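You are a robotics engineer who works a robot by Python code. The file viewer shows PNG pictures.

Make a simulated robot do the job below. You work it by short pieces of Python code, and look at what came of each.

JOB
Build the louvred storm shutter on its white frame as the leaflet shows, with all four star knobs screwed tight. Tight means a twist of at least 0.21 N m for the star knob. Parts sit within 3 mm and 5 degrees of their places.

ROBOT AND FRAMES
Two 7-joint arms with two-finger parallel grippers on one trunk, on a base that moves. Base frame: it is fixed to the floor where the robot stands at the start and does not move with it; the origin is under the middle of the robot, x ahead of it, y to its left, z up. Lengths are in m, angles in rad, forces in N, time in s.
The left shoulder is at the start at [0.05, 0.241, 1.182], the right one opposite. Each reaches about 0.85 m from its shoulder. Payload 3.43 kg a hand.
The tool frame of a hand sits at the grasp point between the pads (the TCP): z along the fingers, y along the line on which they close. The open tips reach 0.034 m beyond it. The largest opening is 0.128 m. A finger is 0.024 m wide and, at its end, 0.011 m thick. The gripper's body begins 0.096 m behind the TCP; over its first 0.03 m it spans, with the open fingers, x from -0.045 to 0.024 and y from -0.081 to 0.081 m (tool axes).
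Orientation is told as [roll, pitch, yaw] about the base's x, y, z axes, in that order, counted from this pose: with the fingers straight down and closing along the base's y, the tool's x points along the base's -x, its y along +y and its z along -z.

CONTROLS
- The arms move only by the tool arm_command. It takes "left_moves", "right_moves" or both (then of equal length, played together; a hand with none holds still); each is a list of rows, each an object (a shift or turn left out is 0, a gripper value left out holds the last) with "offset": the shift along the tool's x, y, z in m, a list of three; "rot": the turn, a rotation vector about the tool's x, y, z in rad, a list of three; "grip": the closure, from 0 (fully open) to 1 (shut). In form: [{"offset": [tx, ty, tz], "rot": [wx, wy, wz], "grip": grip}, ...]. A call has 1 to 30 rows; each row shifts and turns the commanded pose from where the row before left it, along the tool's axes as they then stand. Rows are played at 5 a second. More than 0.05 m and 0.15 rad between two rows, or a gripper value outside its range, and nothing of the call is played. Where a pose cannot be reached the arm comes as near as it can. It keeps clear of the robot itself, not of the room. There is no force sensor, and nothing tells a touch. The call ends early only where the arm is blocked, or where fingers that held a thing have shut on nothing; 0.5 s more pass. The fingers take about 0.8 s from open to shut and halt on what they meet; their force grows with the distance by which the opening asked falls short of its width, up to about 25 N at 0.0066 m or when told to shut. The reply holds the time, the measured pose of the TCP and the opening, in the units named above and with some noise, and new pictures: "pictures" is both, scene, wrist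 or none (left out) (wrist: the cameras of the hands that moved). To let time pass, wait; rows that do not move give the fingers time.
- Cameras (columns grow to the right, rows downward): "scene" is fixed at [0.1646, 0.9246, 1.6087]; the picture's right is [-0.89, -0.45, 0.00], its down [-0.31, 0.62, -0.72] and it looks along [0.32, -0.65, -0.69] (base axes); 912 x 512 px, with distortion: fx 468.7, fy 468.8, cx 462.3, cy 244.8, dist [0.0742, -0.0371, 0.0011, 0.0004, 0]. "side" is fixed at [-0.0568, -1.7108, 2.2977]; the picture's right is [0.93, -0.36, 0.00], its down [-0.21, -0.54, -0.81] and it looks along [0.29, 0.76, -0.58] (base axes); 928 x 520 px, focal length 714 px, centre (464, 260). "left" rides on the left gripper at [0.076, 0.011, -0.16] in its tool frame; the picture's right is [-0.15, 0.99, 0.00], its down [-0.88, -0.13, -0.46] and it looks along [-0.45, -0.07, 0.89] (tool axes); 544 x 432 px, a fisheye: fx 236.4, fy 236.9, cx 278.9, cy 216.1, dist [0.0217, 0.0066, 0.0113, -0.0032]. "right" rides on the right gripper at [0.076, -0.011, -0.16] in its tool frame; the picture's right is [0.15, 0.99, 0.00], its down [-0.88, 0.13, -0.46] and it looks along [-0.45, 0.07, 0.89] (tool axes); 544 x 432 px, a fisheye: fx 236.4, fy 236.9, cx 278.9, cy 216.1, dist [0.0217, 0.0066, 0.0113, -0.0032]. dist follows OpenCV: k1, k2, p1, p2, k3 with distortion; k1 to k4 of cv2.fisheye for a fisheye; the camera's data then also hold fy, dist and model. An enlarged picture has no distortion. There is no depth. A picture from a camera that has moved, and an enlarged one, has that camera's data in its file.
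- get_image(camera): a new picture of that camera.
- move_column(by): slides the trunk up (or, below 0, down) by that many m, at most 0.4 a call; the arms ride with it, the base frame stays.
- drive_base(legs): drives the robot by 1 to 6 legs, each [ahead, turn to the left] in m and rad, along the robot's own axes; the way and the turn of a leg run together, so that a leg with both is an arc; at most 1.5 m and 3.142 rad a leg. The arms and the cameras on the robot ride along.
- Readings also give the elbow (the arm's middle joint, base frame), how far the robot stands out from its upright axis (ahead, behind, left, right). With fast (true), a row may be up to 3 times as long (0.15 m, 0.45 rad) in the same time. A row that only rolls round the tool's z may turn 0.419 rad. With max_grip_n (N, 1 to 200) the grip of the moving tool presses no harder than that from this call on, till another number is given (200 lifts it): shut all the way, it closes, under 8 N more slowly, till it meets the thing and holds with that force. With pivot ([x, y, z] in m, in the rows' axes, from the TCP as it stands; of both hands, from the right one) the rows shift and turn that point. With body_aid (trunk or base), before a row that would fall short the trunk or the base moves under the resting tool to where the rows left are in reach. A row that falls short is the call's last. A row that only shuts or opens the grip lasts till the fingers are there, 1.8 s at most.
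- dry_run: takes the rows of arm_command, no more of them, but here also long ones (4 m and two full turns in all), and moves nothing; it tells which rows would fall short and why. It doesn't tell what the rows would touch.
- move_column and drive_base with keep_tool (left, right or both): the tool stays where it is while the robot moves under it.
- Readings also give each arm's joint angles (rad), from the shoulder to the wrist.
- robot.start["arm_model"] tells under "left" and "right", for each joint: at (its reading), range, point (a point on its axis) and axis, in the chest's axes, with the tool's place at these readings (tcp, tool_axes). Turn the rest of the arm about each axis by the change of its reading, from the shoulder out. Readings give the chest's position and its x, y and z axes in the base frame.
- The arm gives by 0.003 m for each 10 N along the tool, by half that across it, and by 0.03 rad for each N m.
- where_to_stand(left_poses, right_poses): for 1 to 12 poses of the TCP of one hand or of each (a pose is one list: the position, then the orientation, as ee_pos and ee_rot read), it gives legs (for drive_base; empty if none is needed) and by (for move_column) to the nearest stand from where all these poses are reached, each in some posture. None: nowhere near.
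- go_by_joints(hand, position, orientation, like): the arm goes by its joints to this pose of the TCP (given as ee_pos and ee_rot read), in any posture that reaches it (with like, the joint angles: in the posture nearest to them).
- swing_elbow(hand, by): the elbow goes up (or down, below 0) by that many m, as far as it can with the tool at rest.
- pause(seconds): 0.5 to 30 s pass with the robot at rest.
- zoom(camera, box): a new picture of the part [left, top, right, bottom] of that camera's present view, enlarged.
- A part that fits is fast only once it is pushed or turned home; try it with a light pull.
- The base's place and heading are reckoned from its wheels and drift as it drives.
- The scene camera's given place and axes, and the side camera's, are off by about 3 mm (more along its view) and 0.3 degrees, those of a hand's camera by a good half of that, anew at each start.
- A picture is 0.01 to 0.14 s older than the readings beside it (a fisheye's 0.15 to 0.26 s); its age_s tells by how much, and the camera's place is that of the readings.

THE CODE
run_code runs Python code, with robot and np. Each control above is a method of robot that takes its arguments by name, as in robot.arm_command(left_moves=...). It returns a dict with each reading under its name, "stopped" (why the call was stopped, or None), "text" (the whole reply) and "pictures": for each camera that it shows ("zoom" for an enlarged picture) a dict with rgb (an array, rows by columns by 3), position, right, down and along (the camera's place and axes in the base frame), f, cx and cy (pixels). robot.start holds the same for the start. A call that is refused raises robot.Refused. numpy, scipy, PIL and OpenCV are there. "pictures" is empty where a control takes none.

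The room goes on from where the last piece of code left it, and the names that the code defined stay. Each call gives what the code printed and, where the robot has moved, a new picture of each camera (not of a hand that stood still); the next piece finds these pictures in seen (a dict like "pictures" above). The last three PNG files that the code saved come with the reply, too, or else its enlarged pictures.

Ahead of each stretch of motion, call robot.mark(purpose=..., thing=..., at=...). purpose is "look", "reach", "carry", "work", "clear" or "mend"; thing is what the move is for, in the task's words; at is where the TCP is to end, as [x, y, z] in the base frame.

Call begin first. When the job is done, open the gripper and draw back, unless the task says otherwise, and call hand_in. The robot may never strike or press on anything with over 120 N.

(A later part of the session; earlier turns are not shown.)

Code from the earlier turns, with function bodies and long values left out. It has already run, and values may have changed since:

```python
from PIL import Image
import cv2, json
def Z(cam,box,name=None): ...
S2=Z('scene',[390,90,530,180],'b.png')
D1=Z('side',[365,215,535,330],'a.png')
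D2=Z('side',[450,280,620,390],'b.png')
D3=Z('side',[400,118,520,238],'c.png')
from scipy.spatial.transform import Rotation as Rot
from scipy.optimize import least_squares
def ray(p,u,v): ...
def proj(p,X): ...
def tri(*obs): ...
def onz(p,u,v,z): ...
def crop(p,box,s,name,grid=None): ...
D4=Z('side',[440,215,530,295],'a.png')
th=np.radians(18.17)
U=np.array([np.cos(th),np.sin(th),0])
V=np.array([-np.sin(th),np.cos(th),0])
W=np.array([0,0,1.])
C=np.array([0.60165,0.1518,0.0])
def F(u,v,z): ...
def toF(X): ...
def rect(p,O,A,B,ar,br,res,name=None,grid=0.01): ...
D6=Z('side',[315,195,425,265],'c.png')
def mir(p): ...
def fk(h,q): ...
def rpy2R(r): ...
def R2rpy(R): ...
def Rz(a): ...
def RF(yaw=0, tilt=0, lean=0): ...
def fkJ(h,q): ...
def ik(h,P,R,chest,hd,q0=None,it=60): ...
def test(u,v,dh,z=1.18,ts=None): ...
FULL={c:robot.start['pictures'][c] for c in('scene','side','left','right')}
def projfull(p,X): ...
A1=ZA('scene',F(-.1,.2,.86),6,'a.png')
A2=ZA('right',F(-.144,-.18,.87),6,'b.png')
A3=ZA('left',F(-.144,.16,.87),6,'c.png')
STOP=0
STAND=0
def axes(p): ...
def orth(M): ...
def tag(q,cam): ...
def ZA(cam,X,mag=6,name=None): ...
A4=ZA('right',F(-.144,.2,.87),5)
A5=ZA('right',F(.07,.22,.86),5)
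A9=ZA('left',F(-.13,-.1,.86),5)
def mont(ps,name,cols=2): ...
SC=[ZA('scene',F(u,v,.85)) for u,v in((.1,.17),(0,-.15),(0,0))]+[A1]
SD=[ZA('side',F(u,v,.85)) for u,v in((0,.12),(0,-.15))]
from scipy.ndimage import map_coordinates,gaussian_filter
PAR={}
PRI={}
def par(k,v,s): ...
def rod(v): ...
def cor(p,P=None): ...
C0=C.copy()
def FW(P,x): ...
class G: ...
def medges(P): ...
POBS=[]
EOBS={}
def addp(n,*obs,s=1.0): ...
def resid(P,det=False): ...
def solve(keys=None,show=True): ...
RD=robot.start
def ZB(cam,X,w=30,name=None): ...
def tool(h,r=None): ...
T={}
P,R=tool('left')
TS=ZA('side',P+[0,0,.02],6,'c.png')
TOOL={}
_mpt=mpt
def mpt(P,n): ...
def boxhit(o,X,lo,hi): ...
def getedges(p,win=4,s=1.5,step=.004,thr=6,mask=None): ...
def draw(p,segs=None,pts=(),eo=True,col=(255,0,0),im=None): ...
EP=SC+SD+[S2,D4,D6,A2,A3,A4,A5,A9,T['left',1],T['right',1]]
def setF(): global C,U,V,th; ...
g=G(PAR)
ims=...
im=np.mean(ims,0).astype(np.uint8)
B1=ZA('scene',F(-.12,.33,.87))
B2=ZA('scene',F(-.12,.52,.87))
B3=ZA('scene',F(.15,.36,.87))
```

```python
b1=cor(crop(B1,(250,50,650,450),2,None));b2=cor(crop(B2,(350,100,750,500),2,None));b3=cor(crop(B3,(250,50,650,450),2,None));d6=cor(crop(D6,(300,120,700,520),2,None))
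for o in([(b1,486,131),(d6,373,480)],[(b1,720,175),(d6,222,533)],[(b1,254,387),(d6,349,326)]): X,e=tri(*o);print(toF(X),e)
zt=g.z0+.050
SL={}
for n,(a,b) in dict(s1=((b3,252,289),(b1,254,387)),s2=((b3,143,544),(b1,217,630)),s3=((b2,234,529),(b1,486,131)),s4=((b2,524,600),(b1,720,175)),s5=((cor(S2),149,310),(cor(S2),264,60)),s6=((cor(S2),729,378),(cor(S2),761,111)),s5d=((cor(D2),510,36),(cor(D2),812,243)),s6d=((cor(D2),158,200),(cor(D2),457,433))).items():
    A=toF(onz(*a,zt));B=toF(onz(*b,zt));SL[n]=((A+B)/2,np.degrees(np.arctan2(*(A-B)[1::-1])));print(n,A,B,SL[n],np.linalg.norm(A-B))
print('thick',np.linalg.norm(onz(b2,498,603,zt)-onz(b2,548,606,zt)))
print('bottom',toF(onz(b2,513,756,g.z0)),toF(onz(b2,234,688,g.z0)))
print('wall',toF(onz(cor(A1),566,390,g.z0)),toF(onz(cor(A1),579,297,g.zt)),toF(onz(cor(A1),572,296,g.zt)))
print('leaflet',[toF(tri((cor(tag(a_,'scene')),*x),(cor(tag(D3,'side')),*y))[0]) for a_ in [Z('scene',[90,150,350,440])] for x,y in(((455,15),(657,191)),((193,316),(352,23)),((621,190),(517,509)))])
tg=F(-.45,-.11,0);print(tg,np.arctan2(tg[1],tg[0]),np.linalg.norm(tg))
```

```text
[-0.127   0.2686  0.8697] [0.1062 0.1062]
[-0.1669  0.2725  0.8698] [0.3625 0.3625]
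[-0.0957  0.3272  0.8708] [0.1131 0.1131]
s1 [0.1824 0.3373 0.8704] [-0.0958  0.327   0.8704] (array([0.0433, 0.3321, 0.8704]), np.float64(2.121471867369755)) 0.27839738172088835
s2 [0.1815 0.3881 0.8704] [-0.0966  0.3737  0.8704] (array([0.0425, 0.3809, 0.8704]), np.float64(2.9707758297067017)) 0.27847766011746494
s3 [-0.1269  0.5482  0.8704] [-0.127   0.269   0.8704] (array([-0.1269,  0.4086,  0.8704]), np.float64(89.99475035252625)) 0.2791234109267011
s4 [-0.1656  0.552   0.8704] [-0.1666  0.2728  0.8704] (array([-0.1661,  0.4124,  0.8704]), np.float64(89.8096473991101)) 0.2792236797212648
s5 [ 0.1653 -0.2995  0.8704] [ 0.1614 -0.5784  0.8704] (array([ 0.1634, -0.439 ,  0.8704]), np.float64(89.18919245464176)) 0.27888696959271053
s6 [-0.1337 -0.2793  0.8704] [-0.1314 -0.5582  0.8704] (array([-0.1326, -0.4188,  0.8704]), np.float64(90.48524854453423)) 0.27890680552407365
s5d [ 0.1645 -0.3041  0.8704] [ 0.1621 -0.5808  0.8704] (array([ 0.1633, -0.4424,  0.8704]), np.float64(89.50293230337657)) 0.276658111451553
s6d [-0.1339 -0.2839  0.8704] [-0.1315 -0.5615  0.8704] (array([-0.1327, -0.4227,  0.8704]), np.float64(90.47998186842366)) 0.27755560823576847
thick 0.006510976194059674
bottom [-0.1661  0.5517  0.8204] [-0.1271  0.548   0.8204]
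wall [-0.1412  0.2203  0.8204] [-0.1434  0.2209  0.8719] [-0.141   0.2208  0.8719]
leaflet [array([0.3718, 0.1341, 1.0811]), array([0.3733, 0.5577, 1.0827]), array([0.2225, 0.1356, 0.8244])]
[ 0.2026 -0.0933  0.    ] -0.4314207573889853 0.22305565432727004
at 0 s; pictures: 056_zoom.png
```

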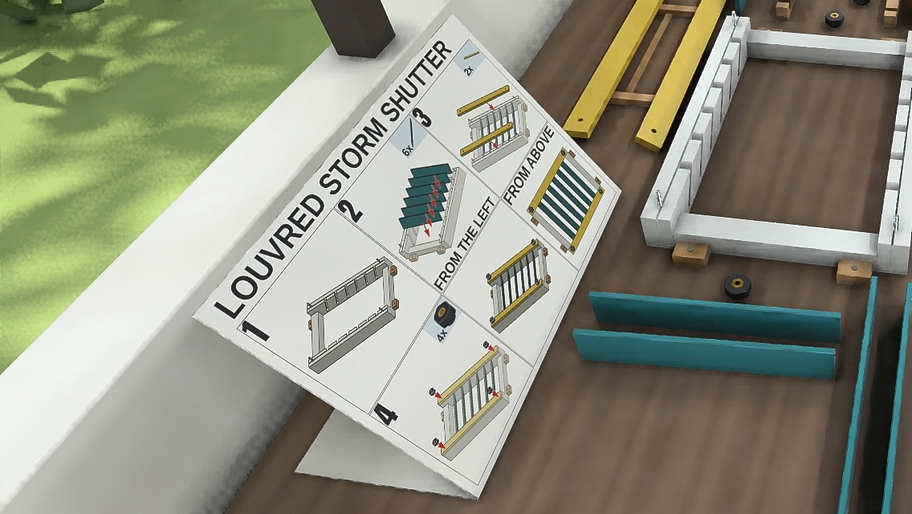

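```python
def simlegs(s,legs):
    x,y,h=s
    for d,a in legs:
        c=d*np.sinc(a/2/np.pi);x+=c*np.cos(h+a/2);y+=c*np.sin(h+a/2);h+=a
    return np.array([x,y,h])
mk=lambda p:[[.04,float(p[0])],[float(p[1]),0.],[.06,float(th-p[0])]]
o=least_squares(lambda p:simlegs([0,0,0],mk(p))[:2]-tg[:2],[-.5,.12]);legs=mk(o.x);print(legs)
robot.mark(purpose='reach',thing='first slat',at=F(*SL['s1'][0]).tolist())
RD=robot.drive_base(legs=legs);STOP+=1;STAND+=1
print(RD['text'])
for h in('left','right'):
    P,R=tool(h);FULL[h]=robot.get_image(camera=h)['pictures'][h]
    print(h,R.T@(FULL[h]['position']-P),(R.T@axes(FULL[h])).T)
```

```text
[[0.04, -0.5989606896923334], [0.13029857706130385, 0.0], [0.06, 0.9143046564723545]]
time: 5.3
left_ee_pos: [0.4657, 0.1675, 1.1354]
left_ee_rot: [-0.002, -0.001, 0.29]
left_opening: 0.1281
left_joint angles: [2.009, 0.833, -1.382, 2.093, 2.1, -1.845, 1.365]
left_elbow: [0.3138, 0.4138, 1.2772]
right_ee_pos: [0.6426, -0.1337, 1.1069]
right_ee_rot: [0.0, -0.003, 0.288]
right_opening: 0.1278
right_joint angles: [1.677, 0.639, -1.171, 1.829, -1.353, 1.993, -1.887]
right_elbow: [0.6127, -0.4043, 1.2188]
trunk travel left (down, up): [-0.353, 0.048]
robot x, y, heading: [0.202, -0.0992, 0.286]
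stands out: [0.456, 0.28, 0.52, 0.48]
chest position: [0.2039, -0.0972, 1.1809]
chest axes: [[0.9588, 0.2841, 0.0], [-0.2841, 0.9588, 0.0002], [0.0, -0.0002, 1.0]]
left [ 0.0778  0.0127 -0.1591] [[-0.1471  0.9891 -0.0001]
 [-0.8803 -0.1309 -0.456 ]
 [-0.451  -0.067   0.8901]]
right [ 0.0745 -0.0103 -0.1603] [[ 0.1461  0.9893  0.0001]
 [-0.8823  0.1304 -0.4525]
 [-0.4475  0.066   0.8918]]
at 5 s; pictures: scene, right, left, side
```

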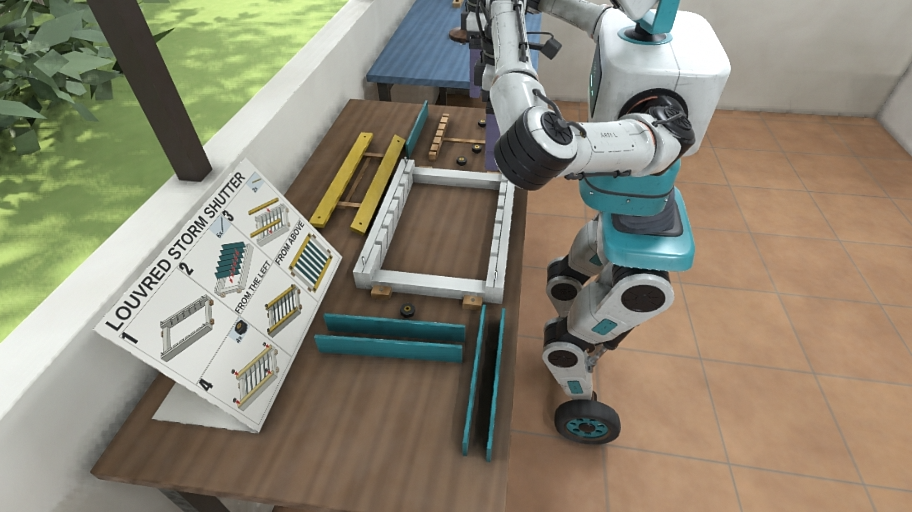

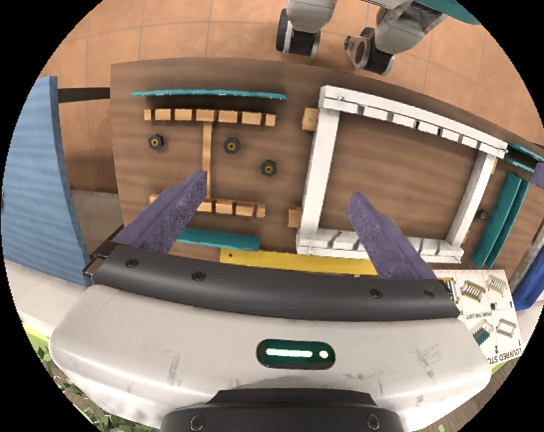

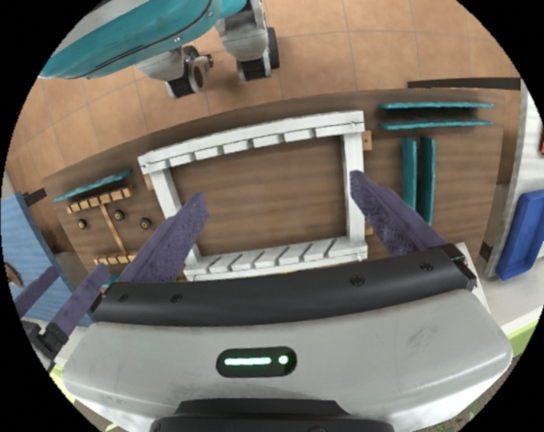

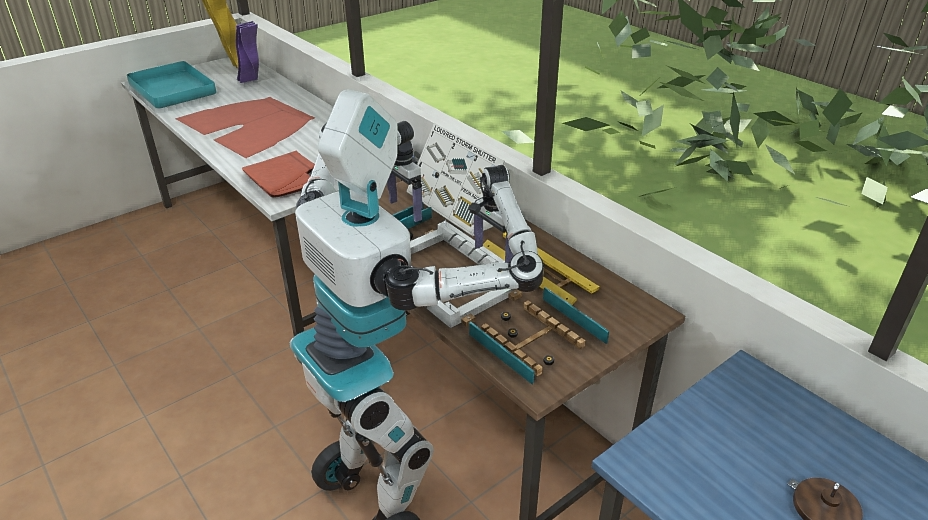

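```python
par(('stand',STAND),np.zeros(3),[.02,.02,.03])
La=ZB('left',F(0,0,.86),125);Ra=ZB('right',F(0,-.1,.86),95)
mont([crop(dict(La,rgb=draw(La)),(0,0,544,544),1.5,None),crop(dict(Ra,rgb=draw(Ra)),(0,0,544,544),1.5,None)],'a.png')
KN=[ZB('right',PAR['#k%d'%i],20) for i in(1,2,3)];mont(KN,'b.png',3)
print([proj(cor(k),PAR['#k%d'%(i+1)]) for i,k in enumerate(KN)],KN[0]['f'])
```

```text
[array([277.0536, 281.9247]), array([278.4935, 287.2986]), array([297.2541, 294.5761])] 2029.4
at 5 s; pictures: a.png, b.png
```

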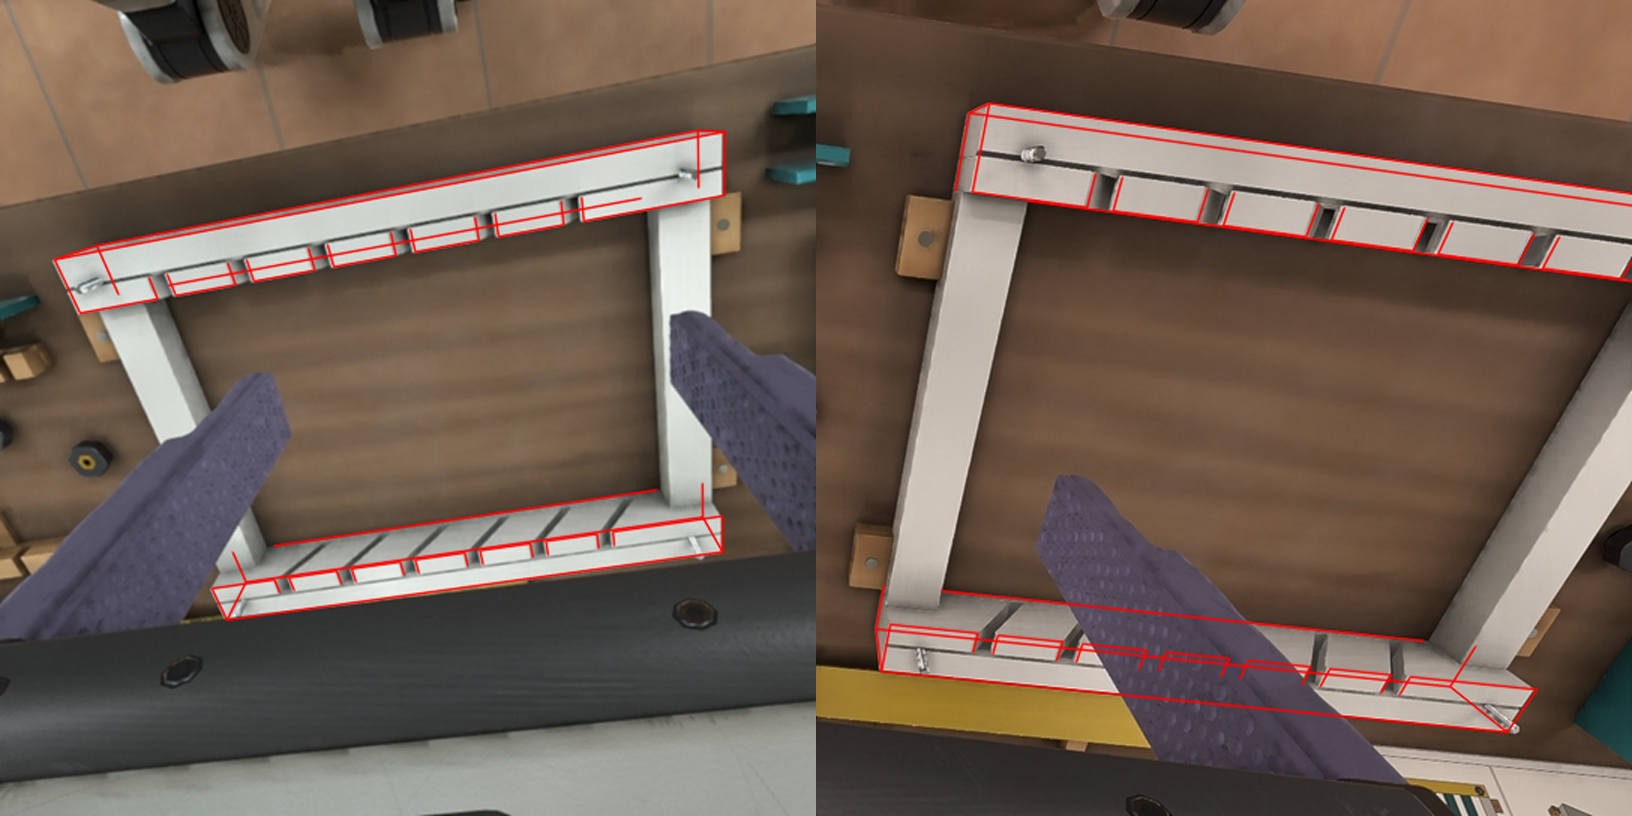

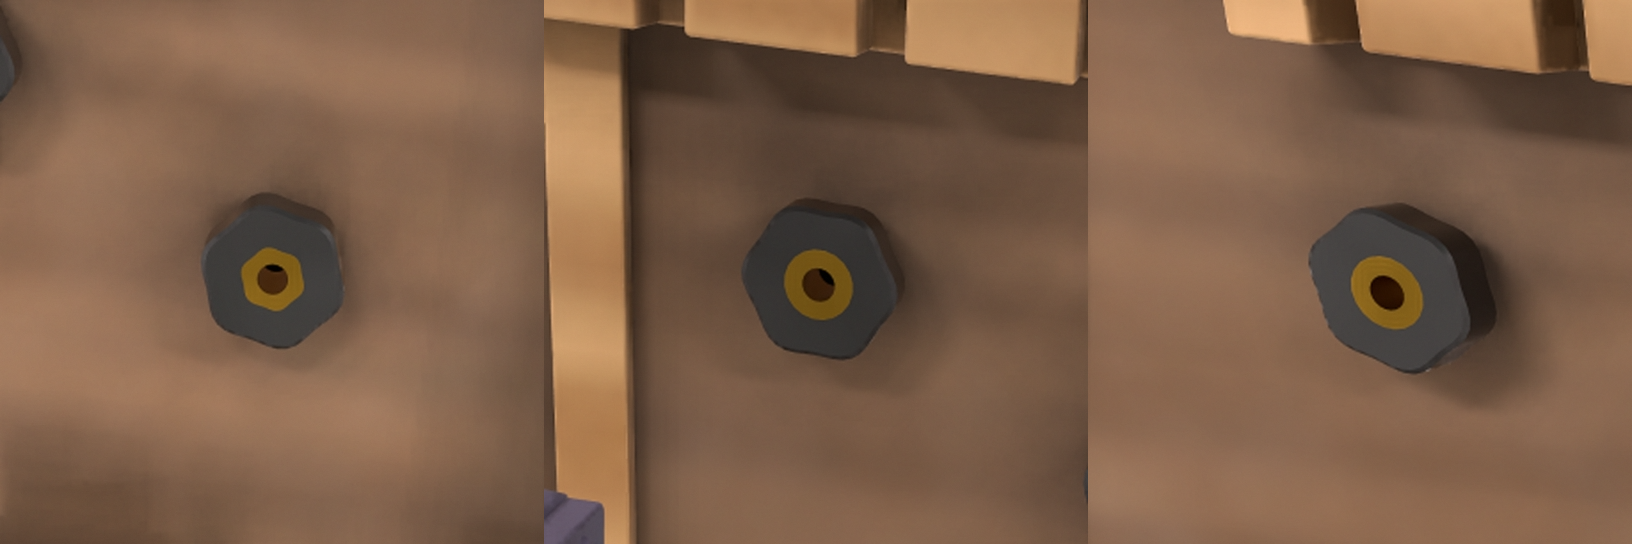

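```python
addp('#k1',(KN[0],272.3,279),s=1.5);addp('#k2',(KN[1],274.3,284.5),s=1.5);addp('#k3',(KN[2],298.5,292.3),s=1.5)
NP=[ZB(h,F(u,v,.86),45) for h in('left','right') for u,v in((-.14,.14),(-.14,-.16),(.14,.13),(.14,-.13))]
import time;t0=time.time()
for p in(La,Ra): getedges(p,3,step=.012)
solve([('stand',1),('left',1),('right',1)],show=False)
print([getedges(p,3,step=.01) for p in NP+[La,Ra]]);solve();print(time.time()-t0)
setF();g=G(PAR)
from scipy.interpolate import CubicSpline
from scipy.spatial.transform import Slerp
def W2O(P,R=np.eye(3)):
    d=PAR.get(('stand',STAND),np.zeros(3));Rd=Rz(d[2]);return Rd.T@(P-C0-[d[0],d[1],0])+C0,Rd.T@R
def O2W(P,R=np.eye(3)):
    d=PAR.get(('stand',STAND),np.zeros(3));Rd=Rz(d[2]);return Rd@(P-C0)+C0+[d[0],d[1],0],Rd@R
CMD={h:tool(h) for h in('left','right')}
def gr(o): return float(np.clip(1-o/.128,0,1))
def path(P0,R0_,wps,step=.04,rstep=.13,blend=.03,ease=True):
    # polyline with rounded corners, rotation blended the same way
    Ps=[P0]+[w[0] for w in wps];Rs=[R0_]+[w[1] for w in wps]
    ln=[max(np.linalg.norm(Ps[i+1]-Ps[i]),1e-5) for i in range(len(wps))]
    def at(i,t): return Ps[i]+(Ps[i+1]-Ps[i])*t,Rs[i]@rod(Rot.from_matrix(Rs[i].T@Rs[i+1]).as_rotvec()*t)
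    def mix(a,b,t): return a[0]+(b[0]-a[0])*t,a[1]@rod(Rot.from_matrix(a[1].T@b[1]).as_rotvec()*t)
    D=[]
    for i in range(len(wps)):
        a=0 if i==0 else min(.5,blend/ln[i]);b=1 if i==len(wps)-1 else 1-min(.5,blend/ln[i])
        D+=[at(i,t) for t in np.linspace(a,b,40)]
        if i<len(wps)-1:
            A=at(i,b);M=at(i,1);B=at(i+1,min(.5,blend/ln[i+1]));D+=[mix(mix(A,M,t),mix(M,B,t),t) for t in np.linspace(0,1,20)[1:-1]]
    c=np.r_[0,np.cumsum([max(np.linalg.norm(b[0]-a[0])/step,Rot.from_matrix(a[1].T@b[1]).magnitude()/rstep)+1e-9 for a,b in zip(D,D[1:])])]
    if ease and c[-1]>2.2: w=np.r_[.5,np.ones(int(np.ceil(c[-1]-1.5))),.7,.3]
    else: w=np.ones(max(1,int(np.ceil(c[-1]-1e-6))))
    out=[]
    for s in np.cumsum(w)/w.sum()*c[-1]:
        k=min(np.searchsorted(c,s),len(c)-1);out.append(mix(D[k-1],D[k],(s-c[k-1])/(c[k]-c[k-1])))
    return out
def torows(P,R,poses,grip=None):
    rows=[]
    for k,(p,r) in enumerate(poses):
        row=dict(offset=(R.T@(p-P)).tolist(),rot=Rot.from_matrix(R.T@r).as_rotvec().tolist())
        if isinstance(grip,dict):
            if k in grip: row['grip']=grip[k]
        elif grip is not None: row['grip']=grip
        rows.append(row);P,R=p,r
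    return rows
def plan(h,wps,grip=None,**k):
    ps=path(*CMD[h],[W2O(*w) for w in wps],**k);return torows(*CMD[h],ps,grip),ps
def status(h):
    P,R=tool(h);Pw,Rw=O2W(P,R)
    print(h,'t',RD['time'],'F',toF(Pw),'rpy',np.degrees(R2rpy(Rz(-th)@Rw)).round(2),'err mm',(Rz(-th)@(P-CMD[h][0])*1000).round(1),'mrad',(Rz(-th)@Rot.from_matrix(R@CMD[h][1].T).as_rotvec()*1000).round(1),'open',RD[h+'_opening'],'q',RD[h+'_joint angles'],'stopped',RD['stopped'])
def send(h,rows,end=None,quiet=False,**k):
    global RD,STOP
    for i in range(0,len(rows),30):
        RD=robot.arm_command(**{h+'_moves':rows[i:i+30]},**k);STOP+=1
        if RD['stopped']: break
    if end is not None: CMD[h]=end
    if not quiet or RD['stopped']: status(h)
    if RD['stopped']: print(RD['text']);raise RuntimeError('stopped')
def go(h,wps,grip=None,arm={},**k):
    rows,ps=plan(h,wps,grip,**k);send(h,rows,ps[-1],**arm)
def dry(h,wps):
    r=robot.dry_run(**{h+'_moves':torows(*CMD[h],[W2O(*w) for w in wps])});print(r['text']);return r
SA=np.radians(35)
def slot(i,s=0): # TCP at the slat's top edge, s up the slope from seated
    g=G(PAR);h=.0073+(.05+s)*np.cos(SA);return F(0,(g.va+g.vb)/2-i*g.pitch-(h-(g.zt-g.z0))*np.tan(SA),g.z0+h)
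def slat(n,dz=0): return F(SL[n][0][0],SL[n][0][1],g.z0+.05+dz)
dry('left',[(slat('s1',.07),RF(2)),(slat('s1'),RF(2)),(slat('s1',.11),RF(2)),(slot(0,.1),RF(0,35)),(slot(0),RF(0,35)),(slot(0,.07),RF(0,35)),(slat('s3',.07),RF(90)),(slat('s4'),RF(90)),(slat('s4',.11),RF(90)),(slot(3,.09),RF(0,35)),(slot(3),RF(0,35))])
```

```text
[61, 60, 57, 61, 68, 63, 45, 44, 261, 211]
scene [-1.1  1.7 -2.8  3.7  3.5  1.9] +- [0.9 0.9 1.3 0.5 0.7 0.6]
side [ 0.4  0.3 -3.4 -0.2 -3.   1.2] +- [1.9 1.4 2.4 0.6 0.8 0.6]
left [ 2.5  1.1  2.3  2.5 -1.4  1.3] +- [0.4 0.5 0.8 1.  1.1 1. ]
right [-0.4 -0.9 -0.6  1.2 -1.1  0.9] +- [0.4 0.4 0.8 1.  1.  1. ]
fr [596.2 150.6 315.9] +- [0.5 0.4 0.8]
z0 [820.7] +- [0.8]
zt [872.2] +- [0.8]
uo [162.2] +- [0.2]
ui [125.1] +- [0.2]
L [220.5] +- [0.2]
us [143.7] +- [0.3]
vs [196.5] +- [0.4]
zs [895.6] +- [0.9]
va [130.6] +- [0.2]
vb [117.4] +- [0.2]
pitch [56.1] +- [0.1]
uc [141.] +- [10.]
('left', 0) [ 0.   0.1 -0.   0.4 -0.   0.3] +- [0.4 0.4 0.3 0.8 0.9 0.8]
('right', 0) [ 0.1 -0.2  0.3  0.6  0.2  0.4] +- [0.4 0.4 0.3 0.8 0.8 0.8]
#k1 [ 689.8 -131.1  838.3] +- [0.6 0.4 1. ]
#k2 [ 677.7 -212.   838.2] +- [0.7 0.5 1. ]
#k3 [ 726.9 -361.8  838. ] +- [0.7 0.6 1. ]
#k0 [541.3 422.7 838.6] +- [0.6 0.7 1. ]
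#h1 [786.2 243.3 839.1] +- [0.9 0.9 1.1]
#h2 [889.  273.6 844. ] +- [1.  0.9 1.1]
#h1b [ 908.  -130.6  839.3] +- [1.  0.8 1. ]
#scNR [ 574.3 -101.6  838.1] +- [0.8 0.5 1.3]
tip [11.8 65.2 34. ] +- [0.1 0.3 0.4]
('stand', 1) [-0.8  1.6  0. ] +- [0.6 0.5 1. ]
('right', 1) [-0.1  0.1 -0.3 -0.5 -0.3 -0.3] +- [0.4 0.4 0.3 0.8 0.8 0.8]
('left', 1) [ 0.1 -0.   0.1 -0.1 -0.1 -0.2] +- [0.4 0.4 0.3 0.8 0.8 0.9]
rms 0.34311246451991084
2.5404884815216064
left hand would fall short: row 10, 11 (row 10: the arm would meet the other arm; short by 0.052 m and 0.157 rad; another posture of the arm reaches the last pose; with body_aid the robot looks for a place from which the rows are in reach)
at 5 s; pictures: scene, side, 082_zoom.png, 084_zoom.png, 086_zoom.png
```

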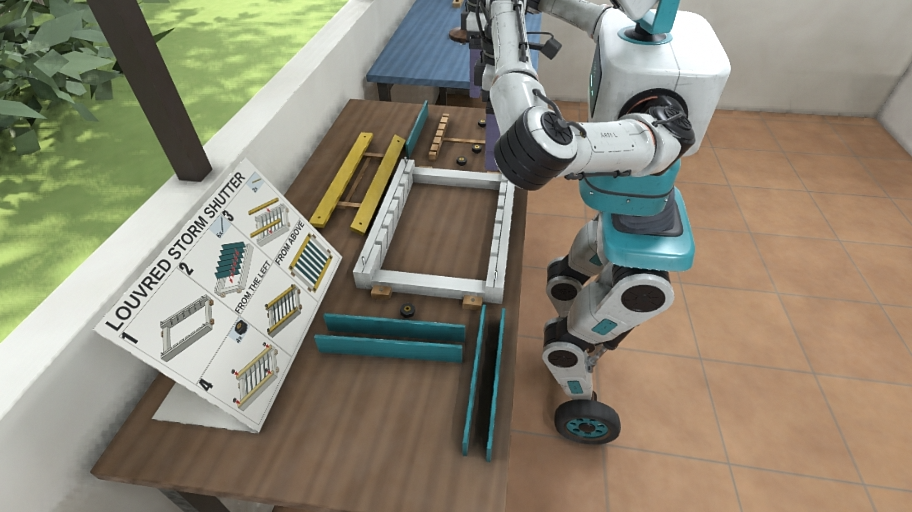

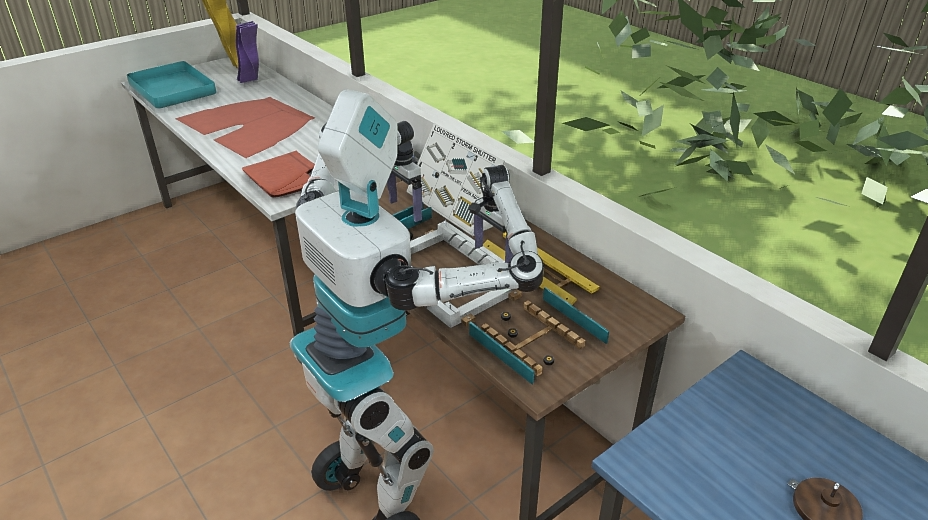

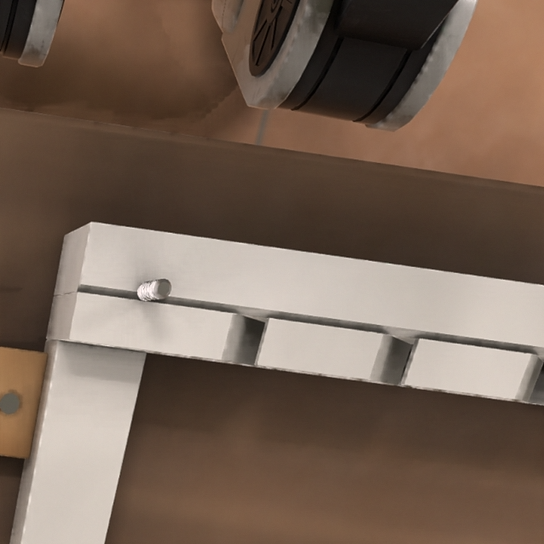

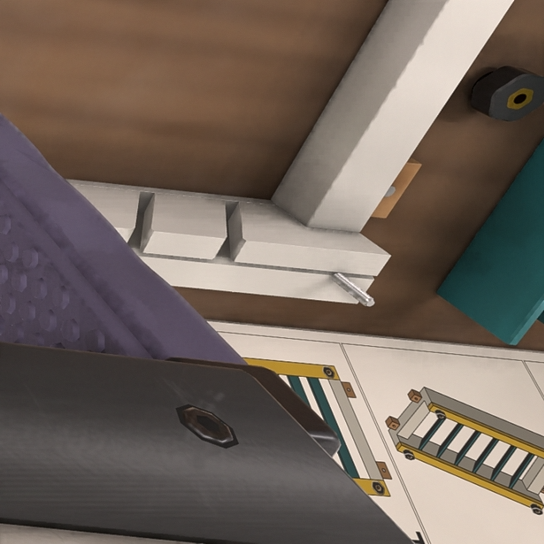

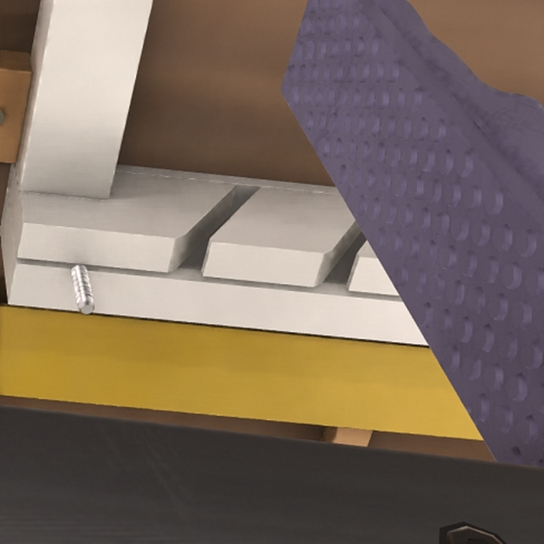

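```python
def mark(p,t,X): robot.mark(purpose=p,thing=t,at=[round(float(x),4) for x in W2O(X)[0]])
def boxsegs(P,R,hx,hy,z0,z1):
    c=lambda a,b,z:P+R@[a*hx,b*hy,z];S=[]
    for z in(z0,z1): S+=[(c(-1,-1,z),c(1,-1,z)),(c(-1,1,z),c(1,1,z)),(c(-1,-1,z),c(-1,1,z)),(c(1,-1,z),c(1,1,z))]
    return S+[(c(a,b,z0),c(a,b,z1)) for a in(-1,1) for b in(-1,1)]
slatsegs=lambda P,R:boxsegs(P,R,.139,.00325,0,.05)
mark('reach','first slat',slat('s1'))
Rg=RF(SL['s1'][1])
go('left',[(slat('s1',.09),Rg),(slat('s1',.05),Rg)],gr(.024))
P,R=O2W(*tool('left'))
a=ZB('left',P+R@[0,0,.05],40);b=ZB('left',P+R@[.13,0,.06],40);c=ZA('scene',slat('s1'),4)
sg=slatsegs(slat('s1'),Rg)+boxsegs(P,R,.012,.012,.03,.034)
mont([draw(a,sg),draw(b,sg)],'a.png');mont([draw(c,sg)],'b.png')
```

```text
left t 8.1 F [0.0441 0.3338 0.9192] rpy [-0.11  0.    1.73] err mm [ 0.8  1.6 -1.5] mrad [-2.  -0.1 -6.9] open 0.0243 q [1.531, 1.173, -1.597, 1.44, 1.564, -1.506, 0.326] stopped None
at 8 s; pictures: scene, left, side, a.png, b.png
```

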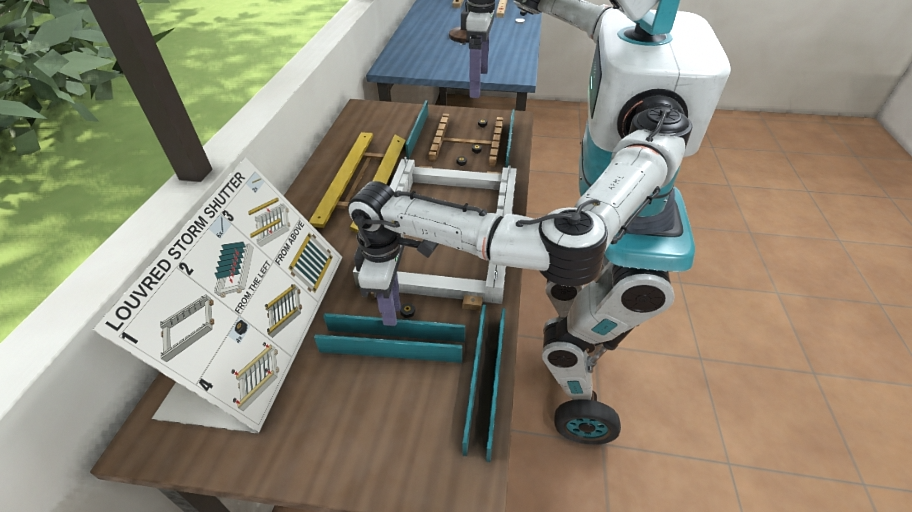

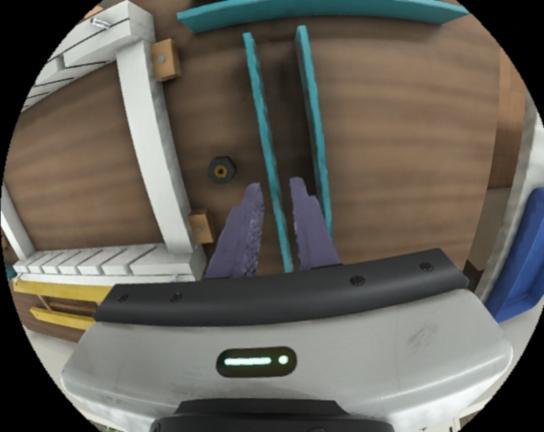

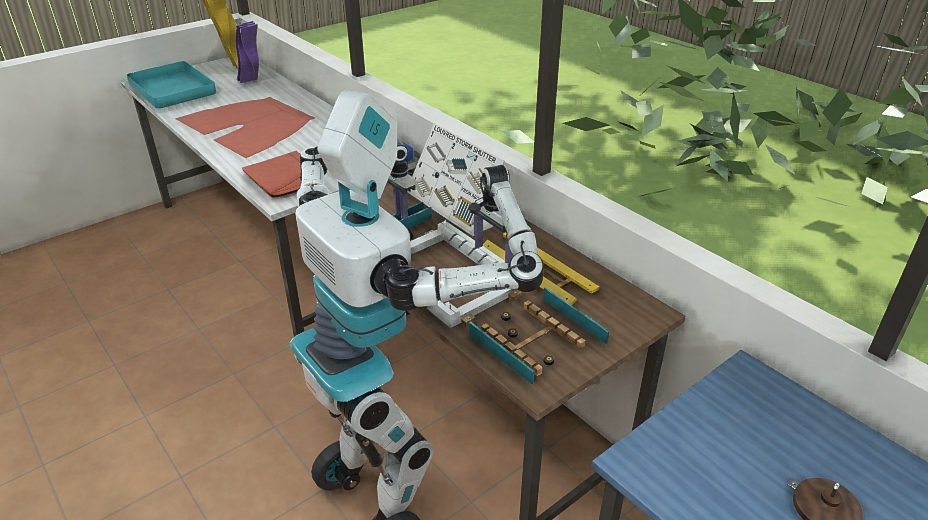

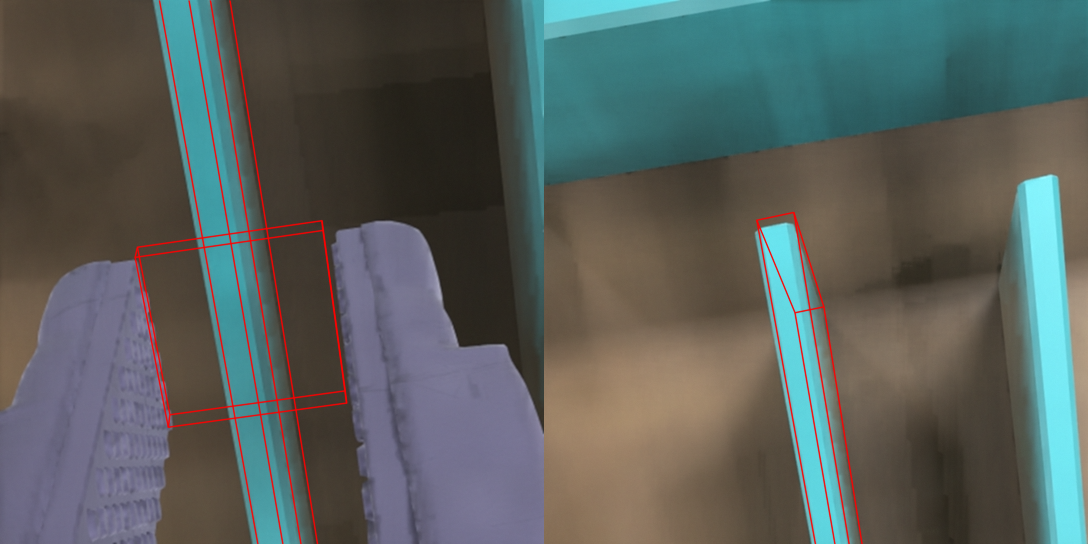

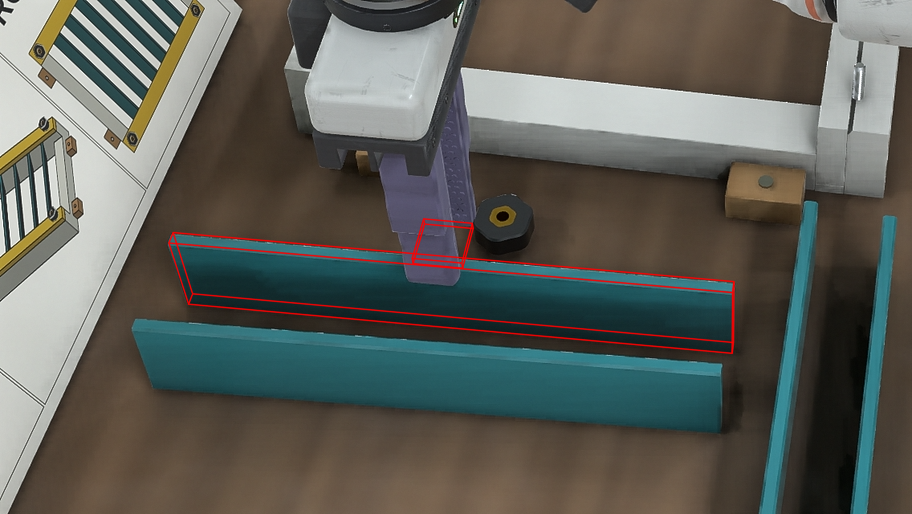

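```python
NOM={'left':[(np.array([0.0769,0.0114,-0.1584]),np.array([[-0.1483,0.989,0.0011],[-0.8799,-0.1315,-0.4567],[-0.4514,-0.0687,0.8897]]).T),(np.array([0.0778,0.0127,-0.1591]),np.array([[-0.1471,0.9891,-0.0001],[-0.8803,-0.1309,-0.456],[-0.451,-0.067,0.8901]]).T)],
'right':[(np.array([0.074,-0.0116,-0.1605]),np.array([[0.1465,0.9892,-0.0017],[-0.8811,0.1296,-0.4549],[-0.4497,0.0681,0.8906]]).T),(np.array([0.0745,-0.0103,-0.1603]),np.array([[0.1461,0.9893,0.0001],[-0.8823,0.1304,-0.4525],[-0.4475,0.066,0.8918]]).T)]}
SP=np.array([.0006]*3+[.0015]*3)
def nomT(h): return np.mean([n[0] for n in NOM[h]],0),orth(np.mean([n[1] for n in NOM[h]],0))
def cam2tool(h,pos,Rb):
    t,A=nomT(h);R=Rb@A.T;return pos-R@t,R
EOBS.pop(id(T['left',1]),0);EOBS.pop(id(T['right',1]),0)
for p in T.values(): p['stop']='none'
def refit(show=False):
    for k in PRI:
        if isinstance(k,tuple) and k[0] in('left','right'): PRI[k]=(np.zeros(6),SP)
    for h in NOM:
        p=robot.start['pictures'][h];TOOL[h+'0']=cam2tool(h,p['position'],orth(axes(p)))
    solve(show=show);setF()
DONE=set();LOG=[]
def visible(h,X,m=8):
    p=FULL[h];c=projfull(p,W2O(X)[0])
    lim=(287-(c[0]-100)*.09) if h=='left' else (250+(c[0]-110)*.09)
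    return 12<c[1]<lim-m and np.hypot(c[0]-279,c[1]-216)<255
def locate(h,mask=None,win=5,verbose=True):
    FULL[h]=p=robot.get_image(camera=h)['pictures'][h];P,R=tool(h);k=(h,STOP)
    if k not in DONE: NOM[h].append((R.T@(p['position']-P),R.T@axes(p)));DONE.add(k)
    par(k,np.zeros(6),SP)
    ps=[ZB(h,W2O(X)[0],48) for X in [F(u,v,.865) for u in(-.14,.135) for v in(-.17,-.06,.06,.17)] if visible(h,X)]
    n=[]
    for w in(win,3):
        n=[getedges(q,w,step=.01,mask=mask) for q in ps]
        sv=(dict(EOBS),list(POBS));POBS.clear()
        for i in list(EOBS):
            if EOBS[i][0]['stop']!=k: del EOBS[i]
        try:
            if EOBS: solve([k],show=False);rms=np.sqrt(np.mean(resid(PAR)**2))
            else: rms=-1
        finally: EOBS.update(sv[0]);POBS[:]=sv[1]
    e=PAR[k];Rb=orth(axes(p));Pw,Rw=O2W(*cam2tool(h,p['position']+Rb@e[:3],Rb@rod(e[3:])))
    Pc,Rc=O2W(*CMD[h])
    if verbose: print('loc',h,n,'rms %.2f'%rms,(e*1000).round(1),'F',toF(Pw),np.degrees(R2rpy(Rz(-th)@Rw)).round(2),'vs cmd mm',(Rz(-th)@(Pw-Pc)*1000).round(1),'mrad',(Rz(-th)@Rot.from_matrix(Rw@Rc.T).as_rotvec()*1000).round(1))
    locate.ps=ps
    return Pw,Rw
Pw,Rw=locate('left')
refit(show=['left','right','fr','z0','zt','pitch',('stand',1),'tip',('left',STOP)])
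for q in locate.ps: EOBS.pop(id(q),0)
Pw,Rw=locate('left');print(NOM['left'][-1][0])
sg=slatsegs(slat('s1'),Rg)+boxsegs(Pw,Rw,.012,.0132,.03,.034)
mont([draw(a,sg),draw(b,sg)],'a.png')
print('s1 end',toF(onz(cor(b),229,225,g.z0+.05)),'s2 end',toF(onz(cor(b),495,178,g.z0+.05)))
```

```text
loc left [121, 75, 29] rms 0.31 [ 0.4  1.2 -1.3 -1.4 -2.1  0.1] F [0.0461 0.3336 0.9212] [-0.18 -0.    1.75] vs cmd mm [2.8 1.5 0.5] mrad [-3.2 -0.2 -6.4]
left [ 1.8  1.   2.4  1.9 -1.8  0.7] +- [0.3 0.4 0.8 1.3 1.1 1.1]
right [-0.8 -0.8  0.1  1.5 -0.9  0.2] +- [0.3 0.3 0.9 1.2 1.2 1.1]
fr [596.2 150.3 316.4] +- [0.6 0.6 1. ]
z0 [820.4] +- [0.9]
zt [871.8] +- [0.9]
pitch [56.1] +- [0.1]
tip [11.8 65.2 34. ] +- [0.1 0.3 0.4]
('stand', 1) [-0.8  2.  -0.7] +- [0.6 0.7 1.2]
('left', 2) [ 0.3  0.7 -1.  -0.8 -1.5 -0.2] +- [0.5 0.5 0.5 1.3 1.2 1. ]
rms 0.3374355010859933
loc left [126, 77, 30] rms 0.20 [ 0.3  0.7 -1.  -0.8 -1.5 -0.1] F [0.0464 0.3343 0.9207] [-0.15  0.03  1.7 ] vs cmd mm [2.4 1.6 0. ] mrad [-2.7  0.4 -6. ]
[ 0.0753  0.0115 -0.1592]
s1 end [-0.094   0.3263  0.8704] s2 end [-0.0945  0.3723  0.8704]
at 8 s; pictures: a.png
```

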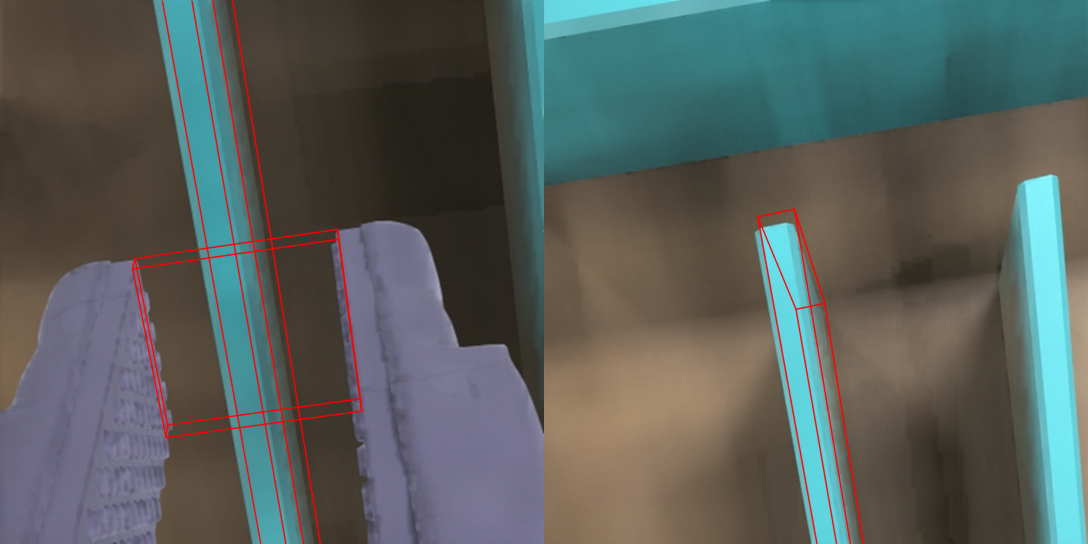

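```python
e1=ZB('left',F(-.15,.27,.87),30);e2=ZB('left',F(-.14,.55,.87),30);e3=ZB('left',PAR['#k0'],30)
mont([draw(e1,[],[F(-.127,.269,.8704),F(-.1666,.2728,.8704)]),draw(e2,[],[F(-.1269,.5482,.8704)]),draw(e3,[],[PAR['#k0']])],'a.png',3)
mont([draw(q) for q in locate.ps],'b.png',3)
b1=crop(B1,(250,50,650,450),2,None);b2=crop(B2,(350,100,750,500),2,None);b3=crop(B3,(250,50,650,450),2,None);d6=crop(D6,(300,120,700,520),2,None)
print(toF(onz(cor(b1),254,387,g.z0+.05)),toF(onz(cor(b1),217,630,g.z0+.05)),toF(onz(cor(d6),349,326,g.z0+.05)))
```

```text
[-0.0957  0.3267  0.8704] [-0.0965  0.3734  0.8704] [-0.0952  0.3272  0.8704]
at 8 s; pictures: a.png, b.png
```

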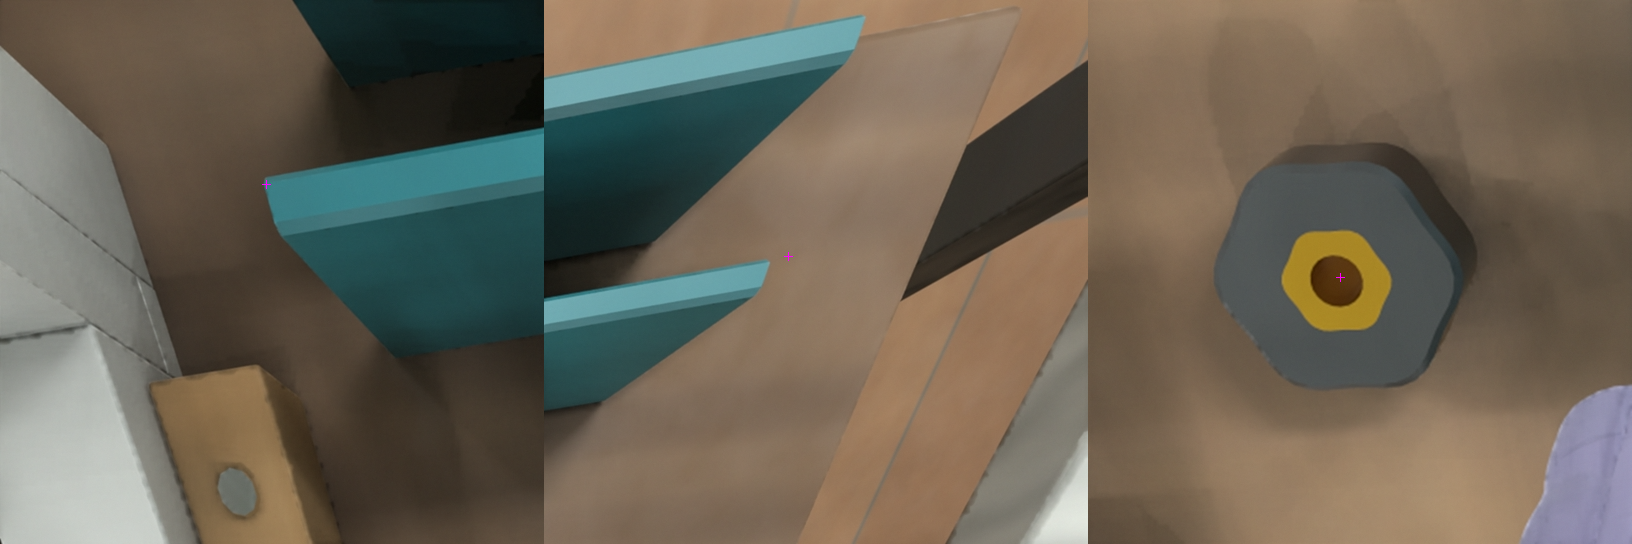

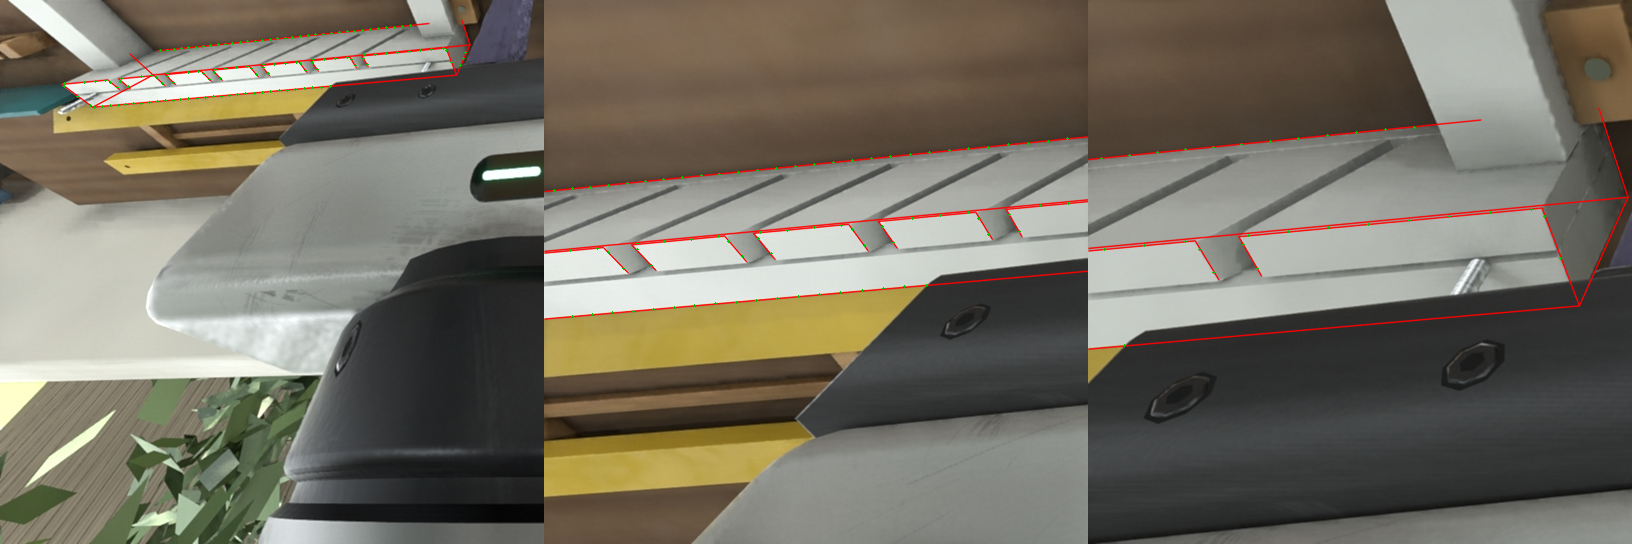

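```python
addp('#s1n',(b1,254,387),(d6,349,326),(b,229,225),s=2)
addp('#s2n',(b1,217,630),(b,495,178),s=2)
addp('#s3r',(b1,486,131),(d6,373,480),(e1,269.5,199),s=2)
addp('#s3l',(b2,234,529),(e2,222,273),(D6,187,123),s=2)
addp('#s4l',(b2,524,600),(e2,315,33),(D6,116,146),s=2)
addp('#s4r',(b1,720,175),(d6,222,533),s=2)
addp('#k0',(e3,248.5,280.5),s=2)
addp('#scNL',(e1,237.5,491.5),(b1,350,72),s=2)
getedges(e1,4)
refit(show=True)
for k in PAR:
    if k[0]=='#': print(k,toF(PAR[k]))
for (n,p,uv,s),r in zip(POBS,resid(PAR,True)):
    if np.abs(r).max()>1.2: print(n,p['cam'],r*s)
```

```text
scene [-0.7  2.1 -2.3  3.7  3.2  1.6] +- [1.1 0.9 1.2 0.5 0.8 0.8]
side [ 0.8  0.6 -3.1 -0.3 -3.1  0.8] +- [2.1 1.4 2.5 0.6 0.9 0.7]
left [ 1.7  1.1  2.   2.6 -1.3  0.9] +- [0.3 0.3 0.8 1.1 1.1 1. ]
right [-0.8 -0.8 -0.   1.5 -1.   0.4] +- [0.3 0.3 0.9 1.2 1.2 1.1]
fr [596.3 150.5 316.3] +- [0.5 0.6 1. ]
z0 [820.1] +- [0.9]
zt [871.5] +- [0.8]
uo [162.2] +- [0.2]
ui [125.1] +- [0.2]
L [220.5] +- [0.3]
us [143.7] +- [0.3]
vs [196.5] +- [0.4]
zs [894.9] +- [0.9]
va [130.6] +- [0.2]
vb [117.4] +- [0.2]
pitch [56.1] +- [0.1]
uc [141.] +- [10.]
('left', 0) [ 0.  -0.2  0.8  0.2  0.9  0.1] +- [0.5 0.5 0.4 1.1 1.2 1.1]
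('right', 0) [ 0.2 -0.1  0.1  1.2 -0.   0.4] +- [0.5 0.5 0.5 1.1 1.1 1.1]
#k1 [ 690.1 -131.3  837.7] +- [0.7 0.7 1. ]
#k2 [ 678.  -212.2  837.6] +- [0.8 0.7 1. ]
#k3 [ 727.3 -362.   837.5] +- [0.9 0.9 1. ]
#k0 [541.3 422.3 837.9] +- [0.6 0.8 1. ]
#h1 [786.3 243.2 838.5] +- [0.9 1.  1.1]
#h2 [889.1 273.6 843.3] +- [1.  1.1 1.1]
#h1b [ 908.3 -130.7  838.7] +- [1. 1. 1.]
#scNR [ 574.5 -101.9  837.6] +- [0.9 0.8 1.4]
tip [11.8 65.3 34. ] +- [0.1 0.3 0.4]
('stand', 1) [-0.9  2.2 -0.1] +- [0.6 0.7 1.2]
('right', 1) [-0.5 -0.2 -0.5 -0.5 -0.5 -0.5] +- [0.5 0.5 0.4 1.1 1.1 1.1]
('left', 1) [ 0.1 -0.1  0.9  0.1 -0.1 -0.3] +- [0.4 0.4 0.4 1.  1.  0.9]
('left', 2) [ 0.5  0.8 -1.7 -0.2 -0.4 -0.4] +- [0.5 0.5 0.4 1.1 1.1 0.9]
#s1n [403.9 431.3 870. ] +- [0.6 0.8 0.9]
#s2n [388.8 475.  869. ] +- [0.6 0.8 1. ]
#s3r [392.2 366.1 869.3] +- [0.5 0.7 0.9]
#s3l [305.5 631.2 868.6] +- [0.7 0.9 1. ]
#s4l [267.4 622.6 868.3] +- [0.7 0.9 0.9]
#s4r [353.2 357.3 869.4] +- [0.6 0.8 0.9]
#scNL [428.9 341.  838.2] +- [0.6 1.  1.4]
rms 0.33195545049775527
#k1 [ 0.0015 -0.2969  0.8377]
#k2 [-0.0352 -0.3701  0.8376]
#k3 [-0.0349 -0.5278  0.8375]
#k0 [0.0323 0.2754 0.8379]
#h1 [0.2094 0.029  0.8385]
#h2 [0.3165 0.0259 0.8433]
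#h1b [ 0.209  -0.3642  0.8387]
#scNR [-0.0993 -0.2331  0.8376]
#s1n [-0.0955  0.3268  0.87  ]
#s2n [-0.0963  0.373   0.869 ]
#s3r [-0.1269  0.2685  0.8693]
#s3l [-0.1268  0.5473  0.8686]
#s4l [-0.1657  0.551   0.8683]
#s4r [-0.1667  0.2722  0.8694]
#scNL [-0.0998  0.2331  0.8382]
coFL scene [-1.4653 -1.645 ]
ciFL side [-2.3969 -0.4181]
coFR scene [ 1.1162 -1.3701]
coNL side [-2.2235 -1.346 ]
coNL left [-1.4332 -1.0809]
ciNL scene [-0.3772 -1.4222]
cbNL scene [-1.555   1.1229]
cbNR right [-1.6543 -0.7265]
('left0', -1, 1) side [-0.6609 -1.3244]
at 8 s; pictures: none, as the robot has not moved
```

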